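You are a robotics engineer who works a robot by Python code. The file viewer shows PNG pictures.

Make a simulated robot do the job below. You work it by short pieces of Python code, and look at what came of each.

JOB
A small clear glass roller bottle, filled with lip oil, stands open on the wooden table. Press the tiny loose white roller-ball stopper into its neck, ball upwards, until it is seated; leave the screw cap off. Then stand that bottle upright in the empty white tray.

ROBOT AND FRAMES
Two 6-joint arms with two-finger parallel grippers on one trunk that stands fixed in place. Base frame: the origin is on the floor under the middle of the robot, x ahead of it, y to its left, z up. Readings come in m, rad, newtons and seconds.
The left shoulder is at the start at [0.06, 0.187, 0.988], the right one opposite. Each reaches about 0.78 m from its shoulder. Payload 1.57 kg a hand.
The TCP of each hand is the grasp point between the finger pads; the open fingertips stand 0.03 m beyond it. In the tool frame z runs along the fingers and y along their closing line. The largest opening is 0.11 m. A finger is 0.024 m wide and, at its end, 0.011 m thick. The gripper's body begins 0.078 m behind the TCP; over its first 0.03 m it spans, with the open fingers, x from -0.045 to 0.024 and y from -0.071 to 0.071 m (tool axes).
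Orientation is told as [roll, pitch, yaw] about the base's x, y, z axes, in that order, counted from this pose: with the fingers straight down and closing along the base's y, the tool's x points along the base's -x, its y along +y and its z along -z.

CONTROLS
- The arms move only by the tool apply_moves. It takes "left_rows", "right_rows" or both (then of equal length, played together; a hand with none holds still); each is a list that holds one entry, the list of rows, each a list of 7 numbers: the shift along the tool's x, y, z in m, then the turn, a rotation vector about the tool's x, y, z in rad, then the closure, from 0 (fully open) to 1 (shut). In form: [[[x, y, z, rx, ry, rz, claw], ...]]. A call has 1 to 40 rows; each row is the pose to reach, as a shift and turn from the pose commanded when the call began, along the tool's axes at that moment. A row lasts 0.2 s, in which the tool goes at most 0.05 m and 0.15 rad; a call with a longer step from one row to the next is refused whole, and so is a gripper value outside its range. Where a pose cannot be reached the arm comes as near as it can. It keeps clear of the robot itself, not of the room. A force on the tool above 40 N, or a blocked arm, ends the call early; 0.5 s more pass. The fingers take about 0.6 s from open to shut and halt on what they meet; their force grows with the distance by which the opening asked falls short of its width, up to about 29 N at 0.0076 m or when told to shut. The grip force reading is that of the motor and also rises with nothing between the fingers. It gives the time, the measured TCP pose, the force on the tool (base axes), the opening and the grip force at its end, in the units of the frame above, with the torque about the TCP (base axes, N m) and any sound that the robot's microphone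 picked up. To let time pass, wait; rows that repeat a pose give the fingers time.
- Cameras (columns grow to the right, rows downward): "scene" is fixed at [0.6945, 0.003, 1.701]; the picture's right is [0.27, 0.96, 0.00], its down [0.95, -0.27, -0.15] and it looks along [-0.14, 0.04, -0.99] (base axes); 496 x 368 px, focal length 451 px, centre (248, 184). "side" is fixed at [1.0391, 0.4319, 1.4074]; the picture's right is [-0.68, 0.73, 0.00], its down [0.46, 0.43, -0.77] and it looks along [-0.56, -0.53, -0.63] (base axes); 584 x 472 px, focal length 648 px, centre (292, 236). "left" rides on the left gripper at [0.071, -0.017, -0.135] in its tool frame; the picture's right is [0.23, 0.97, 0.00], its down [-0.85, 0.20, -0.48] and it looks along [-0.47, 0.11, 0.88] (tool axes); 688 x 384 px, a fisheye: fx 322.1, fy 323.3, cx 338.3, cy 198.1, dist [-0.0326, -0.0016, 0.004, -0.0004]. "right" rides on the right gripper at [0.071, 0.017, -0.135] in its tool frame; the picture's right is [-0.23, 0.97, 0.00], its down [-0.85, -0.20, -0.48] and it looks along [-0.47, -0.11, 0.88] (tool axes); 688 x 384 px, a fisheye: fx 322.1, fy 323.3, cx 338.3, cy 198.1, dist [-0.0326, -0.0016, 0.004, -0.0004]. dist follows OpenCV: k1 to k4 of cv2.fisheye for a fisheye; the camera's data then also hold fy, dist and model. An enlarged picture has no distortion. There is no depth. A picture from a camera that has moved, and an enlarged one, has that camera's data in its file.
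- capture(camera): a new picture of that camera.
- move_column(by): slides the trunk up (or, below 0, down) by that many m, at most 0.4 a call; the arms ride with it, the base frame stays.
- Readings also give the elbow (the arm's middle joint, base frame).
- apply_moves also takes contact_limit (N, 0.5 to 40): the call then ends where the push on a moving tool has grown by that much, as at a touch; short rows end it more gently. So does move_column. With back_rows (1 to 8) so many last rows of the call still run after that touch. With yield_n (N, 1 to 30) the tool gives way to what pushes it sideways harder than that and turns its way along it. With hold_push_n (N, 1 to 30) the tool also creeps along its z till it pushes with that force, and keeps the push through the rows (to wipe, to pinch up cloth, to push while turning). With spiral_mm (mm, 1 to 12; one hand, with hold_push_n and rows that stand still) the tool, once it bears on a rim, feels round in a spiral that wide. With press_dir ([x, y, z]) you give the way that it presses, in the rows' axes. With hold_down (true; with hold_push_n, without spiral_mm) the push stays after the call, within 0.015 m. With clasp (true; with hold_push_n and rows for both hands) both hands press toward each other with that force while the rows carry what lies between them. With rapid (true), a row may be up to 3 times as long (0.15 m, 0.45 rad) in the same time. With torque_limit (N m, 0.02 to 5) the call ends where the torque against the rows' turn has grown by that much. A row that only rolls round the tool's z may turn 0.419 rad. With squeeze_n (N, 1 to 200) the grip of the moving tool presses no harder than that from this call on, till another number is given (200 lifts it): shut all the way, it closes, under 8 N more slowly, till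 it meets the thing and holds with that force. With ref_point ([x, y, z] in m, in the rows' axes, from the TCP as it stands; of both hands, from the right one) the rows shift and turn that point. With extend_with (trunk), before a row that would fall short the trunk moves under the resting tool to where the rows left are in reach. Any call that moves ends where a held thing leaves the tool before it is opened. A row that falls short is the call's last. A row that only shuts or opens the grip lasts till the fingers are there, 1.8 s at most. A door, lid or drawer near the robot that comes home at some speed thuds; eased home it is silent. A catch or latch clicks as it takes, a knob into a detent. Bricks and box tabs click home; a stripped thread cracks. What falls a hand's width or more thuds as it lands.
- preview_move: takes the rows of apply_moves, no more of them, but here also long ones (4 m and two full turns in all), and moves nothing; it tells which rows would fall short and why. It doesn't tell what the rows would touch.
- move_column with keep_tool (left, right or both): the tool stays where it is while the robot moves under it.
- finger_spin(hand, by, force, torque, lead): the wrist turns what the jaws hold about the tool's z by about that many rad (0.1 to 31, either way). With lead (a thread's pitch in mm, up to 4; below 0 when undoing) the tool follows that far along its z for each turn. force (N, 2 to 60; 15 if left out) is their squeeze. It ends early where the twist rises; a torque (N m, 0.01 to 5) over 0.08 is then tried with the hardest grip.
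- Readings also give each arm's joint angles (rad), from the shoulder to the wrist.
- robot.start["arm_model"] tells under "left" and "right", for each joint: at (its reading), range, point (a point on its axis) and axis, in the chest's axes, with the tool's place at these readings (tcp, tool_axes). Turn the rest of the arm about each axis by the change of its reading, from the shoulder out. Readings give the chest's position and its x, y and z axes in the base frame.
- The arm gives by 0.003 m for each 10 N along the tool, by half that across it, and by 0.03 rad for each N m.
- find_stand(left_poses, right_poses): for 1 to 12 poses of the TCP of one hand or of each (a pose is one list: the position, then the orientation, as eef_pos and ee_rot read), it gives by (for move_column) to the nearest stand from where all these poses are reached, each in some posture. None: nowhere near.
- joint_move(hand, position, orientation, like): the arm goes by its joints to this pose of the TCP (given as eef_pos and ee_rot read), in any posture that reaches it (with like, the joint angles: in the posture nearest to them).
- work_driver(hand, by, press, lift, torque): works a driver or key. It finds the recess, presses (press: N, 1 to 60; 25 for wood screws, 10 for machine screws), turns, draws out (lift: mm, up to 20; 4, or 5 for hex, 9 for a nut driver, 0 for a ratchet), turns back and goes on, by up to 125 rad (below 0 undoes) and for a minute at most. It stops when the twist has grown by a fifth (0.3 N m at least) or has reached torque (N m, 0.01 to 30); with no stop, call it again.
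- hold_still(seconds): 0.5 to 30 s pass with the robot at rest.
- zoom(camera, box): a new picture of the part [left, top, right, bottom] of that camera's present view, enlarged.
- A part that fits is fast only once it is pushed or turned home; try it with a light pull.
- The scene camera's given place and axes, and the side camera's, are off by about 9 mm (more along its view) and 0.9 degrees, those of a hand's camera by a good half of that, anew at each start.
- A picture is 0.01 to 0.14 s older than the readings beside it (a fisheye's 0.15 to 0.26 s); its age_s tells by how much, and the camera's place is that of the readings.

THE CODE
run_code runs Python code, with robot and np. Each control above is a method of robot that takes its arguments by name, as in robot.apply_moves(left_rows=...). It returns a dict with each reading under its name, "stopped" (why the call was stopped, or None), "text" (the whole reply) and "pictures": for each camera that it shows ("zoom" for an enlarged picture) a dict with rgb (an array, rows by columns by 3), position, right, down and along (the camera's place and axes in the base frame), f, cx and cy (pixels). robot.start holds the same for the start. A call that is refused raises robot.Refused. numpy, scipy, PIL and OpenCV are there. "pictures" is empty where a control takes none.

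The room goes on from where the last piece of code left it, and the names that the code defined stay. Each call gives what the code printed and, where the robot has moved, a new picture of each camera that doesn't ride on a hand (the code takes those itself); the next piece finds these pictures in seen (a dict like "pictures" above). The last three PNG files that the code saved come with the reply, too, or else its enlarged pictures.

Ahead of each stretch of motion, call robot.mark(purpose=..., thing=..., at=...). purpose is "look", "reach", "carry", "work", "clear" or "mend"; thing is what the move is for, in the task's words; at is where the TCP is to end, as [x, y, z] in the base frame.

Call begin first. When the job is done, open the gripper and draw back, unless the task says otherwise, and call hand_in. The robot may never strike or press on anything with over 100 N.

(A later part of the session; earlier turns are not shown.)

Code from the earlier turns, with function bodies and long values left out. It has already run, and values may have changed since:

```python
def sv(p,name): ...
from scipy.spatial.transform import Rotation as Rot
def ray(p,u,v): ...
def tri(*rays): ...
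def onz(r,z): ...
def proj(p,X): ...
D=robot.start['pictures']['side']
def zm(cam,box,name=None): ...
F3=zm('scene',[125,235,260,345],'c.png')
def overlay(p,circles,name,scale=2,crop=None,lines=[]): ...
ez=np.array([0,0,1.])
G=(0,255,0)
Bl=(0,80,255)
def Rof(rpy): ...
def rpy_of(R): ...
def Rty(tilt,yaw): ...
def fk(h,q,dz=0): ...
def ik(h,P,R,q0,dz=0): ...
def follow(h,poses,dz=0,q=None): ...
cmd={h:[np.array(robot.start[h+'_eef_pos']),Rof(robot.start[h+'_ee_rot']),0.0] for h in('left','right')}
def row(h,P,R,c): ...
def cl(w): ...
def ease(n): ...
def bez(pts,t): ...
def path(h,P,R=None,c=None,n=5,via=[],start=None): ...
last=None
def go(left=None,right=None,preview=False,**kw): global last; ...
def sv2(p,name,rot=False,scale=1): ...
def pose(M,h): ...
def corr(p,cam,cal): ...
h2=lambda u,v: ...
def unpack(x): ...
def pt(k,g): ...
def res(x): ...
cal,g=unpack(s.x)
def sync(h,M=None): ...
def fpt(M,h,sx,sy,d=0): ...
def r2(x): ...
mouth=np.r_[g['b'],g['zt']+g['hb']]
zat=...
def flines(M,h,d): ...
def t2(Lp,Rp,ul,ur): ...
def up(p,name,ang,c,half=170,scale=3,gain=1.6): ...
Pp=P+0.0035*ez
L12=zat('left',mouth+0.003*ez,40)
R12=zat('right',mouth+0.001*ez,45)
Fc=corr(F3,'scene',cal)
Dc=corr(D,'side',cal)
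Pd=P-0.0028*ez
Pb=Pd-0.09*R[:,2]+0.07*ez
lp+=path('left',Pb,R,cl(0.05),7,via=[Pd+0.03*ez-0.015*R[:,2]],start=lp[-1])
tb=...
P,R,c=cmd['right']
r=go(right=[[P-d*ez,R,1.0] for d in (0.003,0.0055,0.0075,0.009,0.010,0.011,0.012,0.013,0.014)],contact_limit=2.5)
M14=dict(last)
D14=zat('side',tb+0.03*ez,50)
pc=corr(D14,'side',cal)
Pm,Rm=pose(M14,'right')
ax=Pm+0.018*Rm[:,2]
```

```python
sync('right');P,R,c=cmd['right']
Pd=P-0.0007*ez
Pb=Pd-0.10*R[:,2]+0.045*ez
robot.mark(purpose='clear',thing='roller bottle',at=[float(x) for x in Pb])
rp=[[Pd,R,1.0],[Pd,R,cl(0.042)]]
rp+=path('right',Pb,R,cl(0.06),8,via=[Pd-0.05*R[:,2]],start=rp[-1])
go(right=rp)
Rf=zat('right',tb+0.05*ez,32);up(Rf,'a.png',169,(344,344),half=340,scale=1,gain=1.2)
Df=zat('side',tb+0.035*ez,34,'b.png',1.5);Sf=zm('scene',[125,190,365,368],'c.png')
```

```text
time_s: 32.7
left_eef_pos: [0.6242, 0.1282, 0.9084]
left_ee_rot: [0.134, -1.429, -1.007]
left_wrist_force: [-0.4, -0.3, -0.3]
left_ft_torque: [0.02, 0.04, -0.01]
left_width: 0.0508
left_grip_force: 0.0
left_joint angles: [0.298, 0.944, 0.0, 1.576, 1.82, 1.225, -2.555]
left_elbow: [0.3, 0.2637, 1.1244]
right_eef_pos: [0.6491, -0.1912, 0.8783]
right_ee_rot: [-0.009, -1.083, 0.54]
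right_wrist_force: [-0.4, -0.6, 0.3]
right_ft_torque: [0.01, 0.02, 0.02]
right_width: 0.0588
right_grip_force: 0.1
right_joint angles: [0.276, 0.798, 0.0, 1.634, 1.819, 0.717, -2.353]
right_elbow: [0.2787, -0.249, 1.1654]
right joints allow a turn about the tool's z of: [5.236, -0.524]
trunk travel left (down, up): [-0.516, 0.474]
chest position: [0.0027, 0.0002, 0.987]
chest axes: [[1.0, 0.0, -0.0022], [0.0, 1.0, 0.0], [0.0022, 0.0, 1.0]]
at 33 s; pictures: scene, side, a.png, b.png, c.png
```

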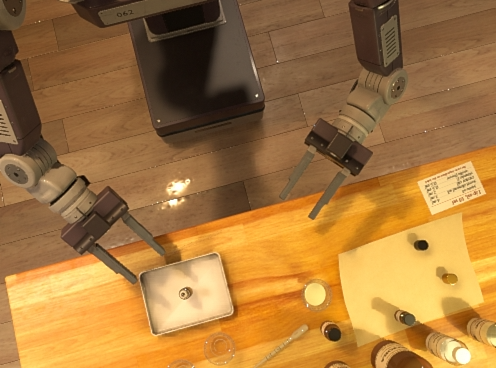

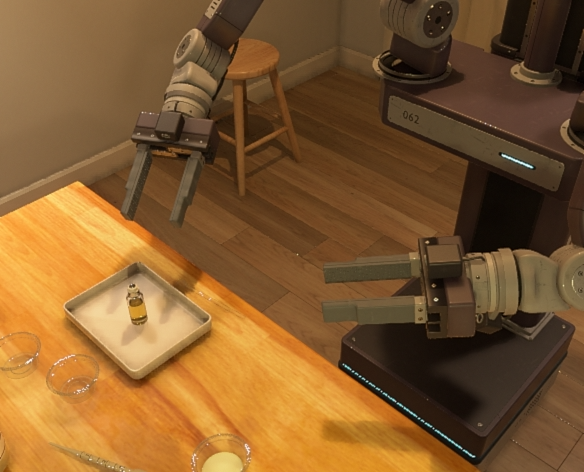

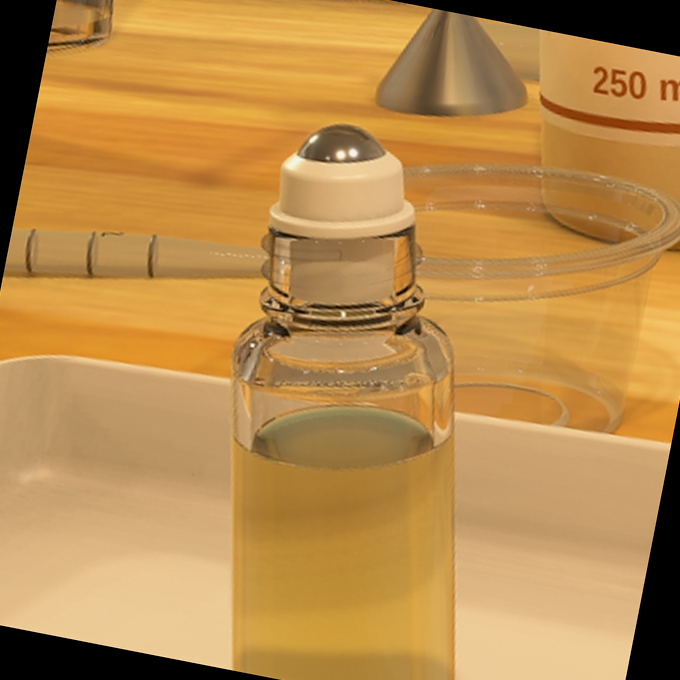

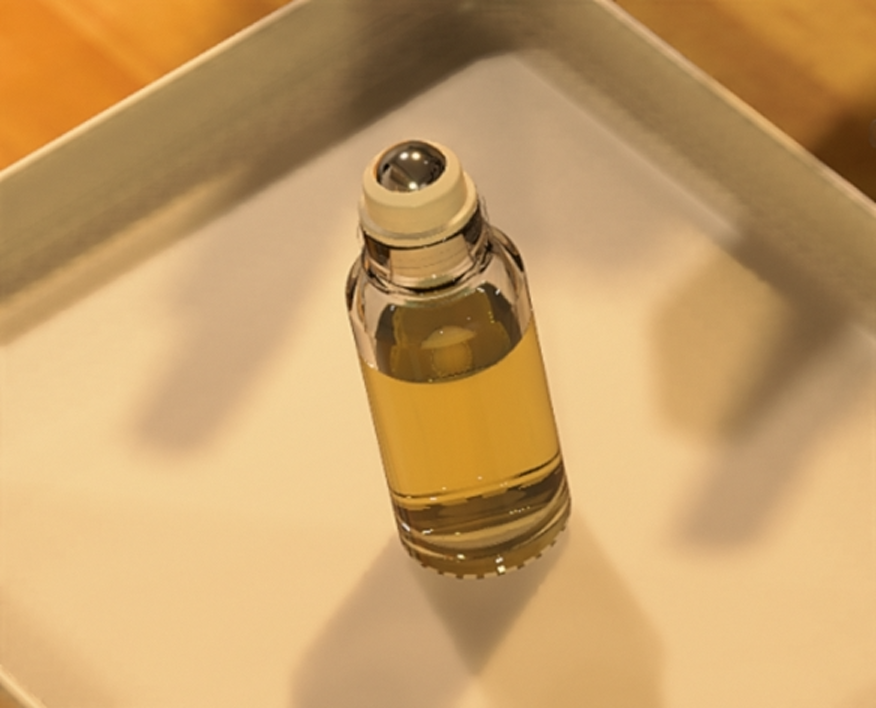

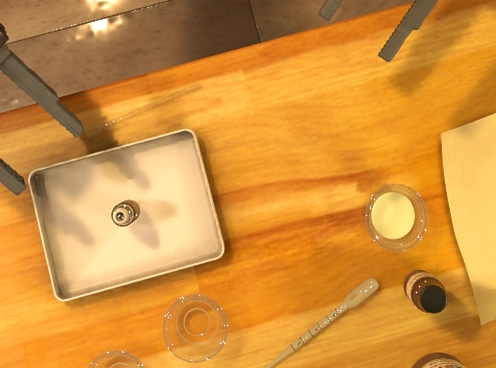

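Request:
hand_in()

```text
Handed in.
```

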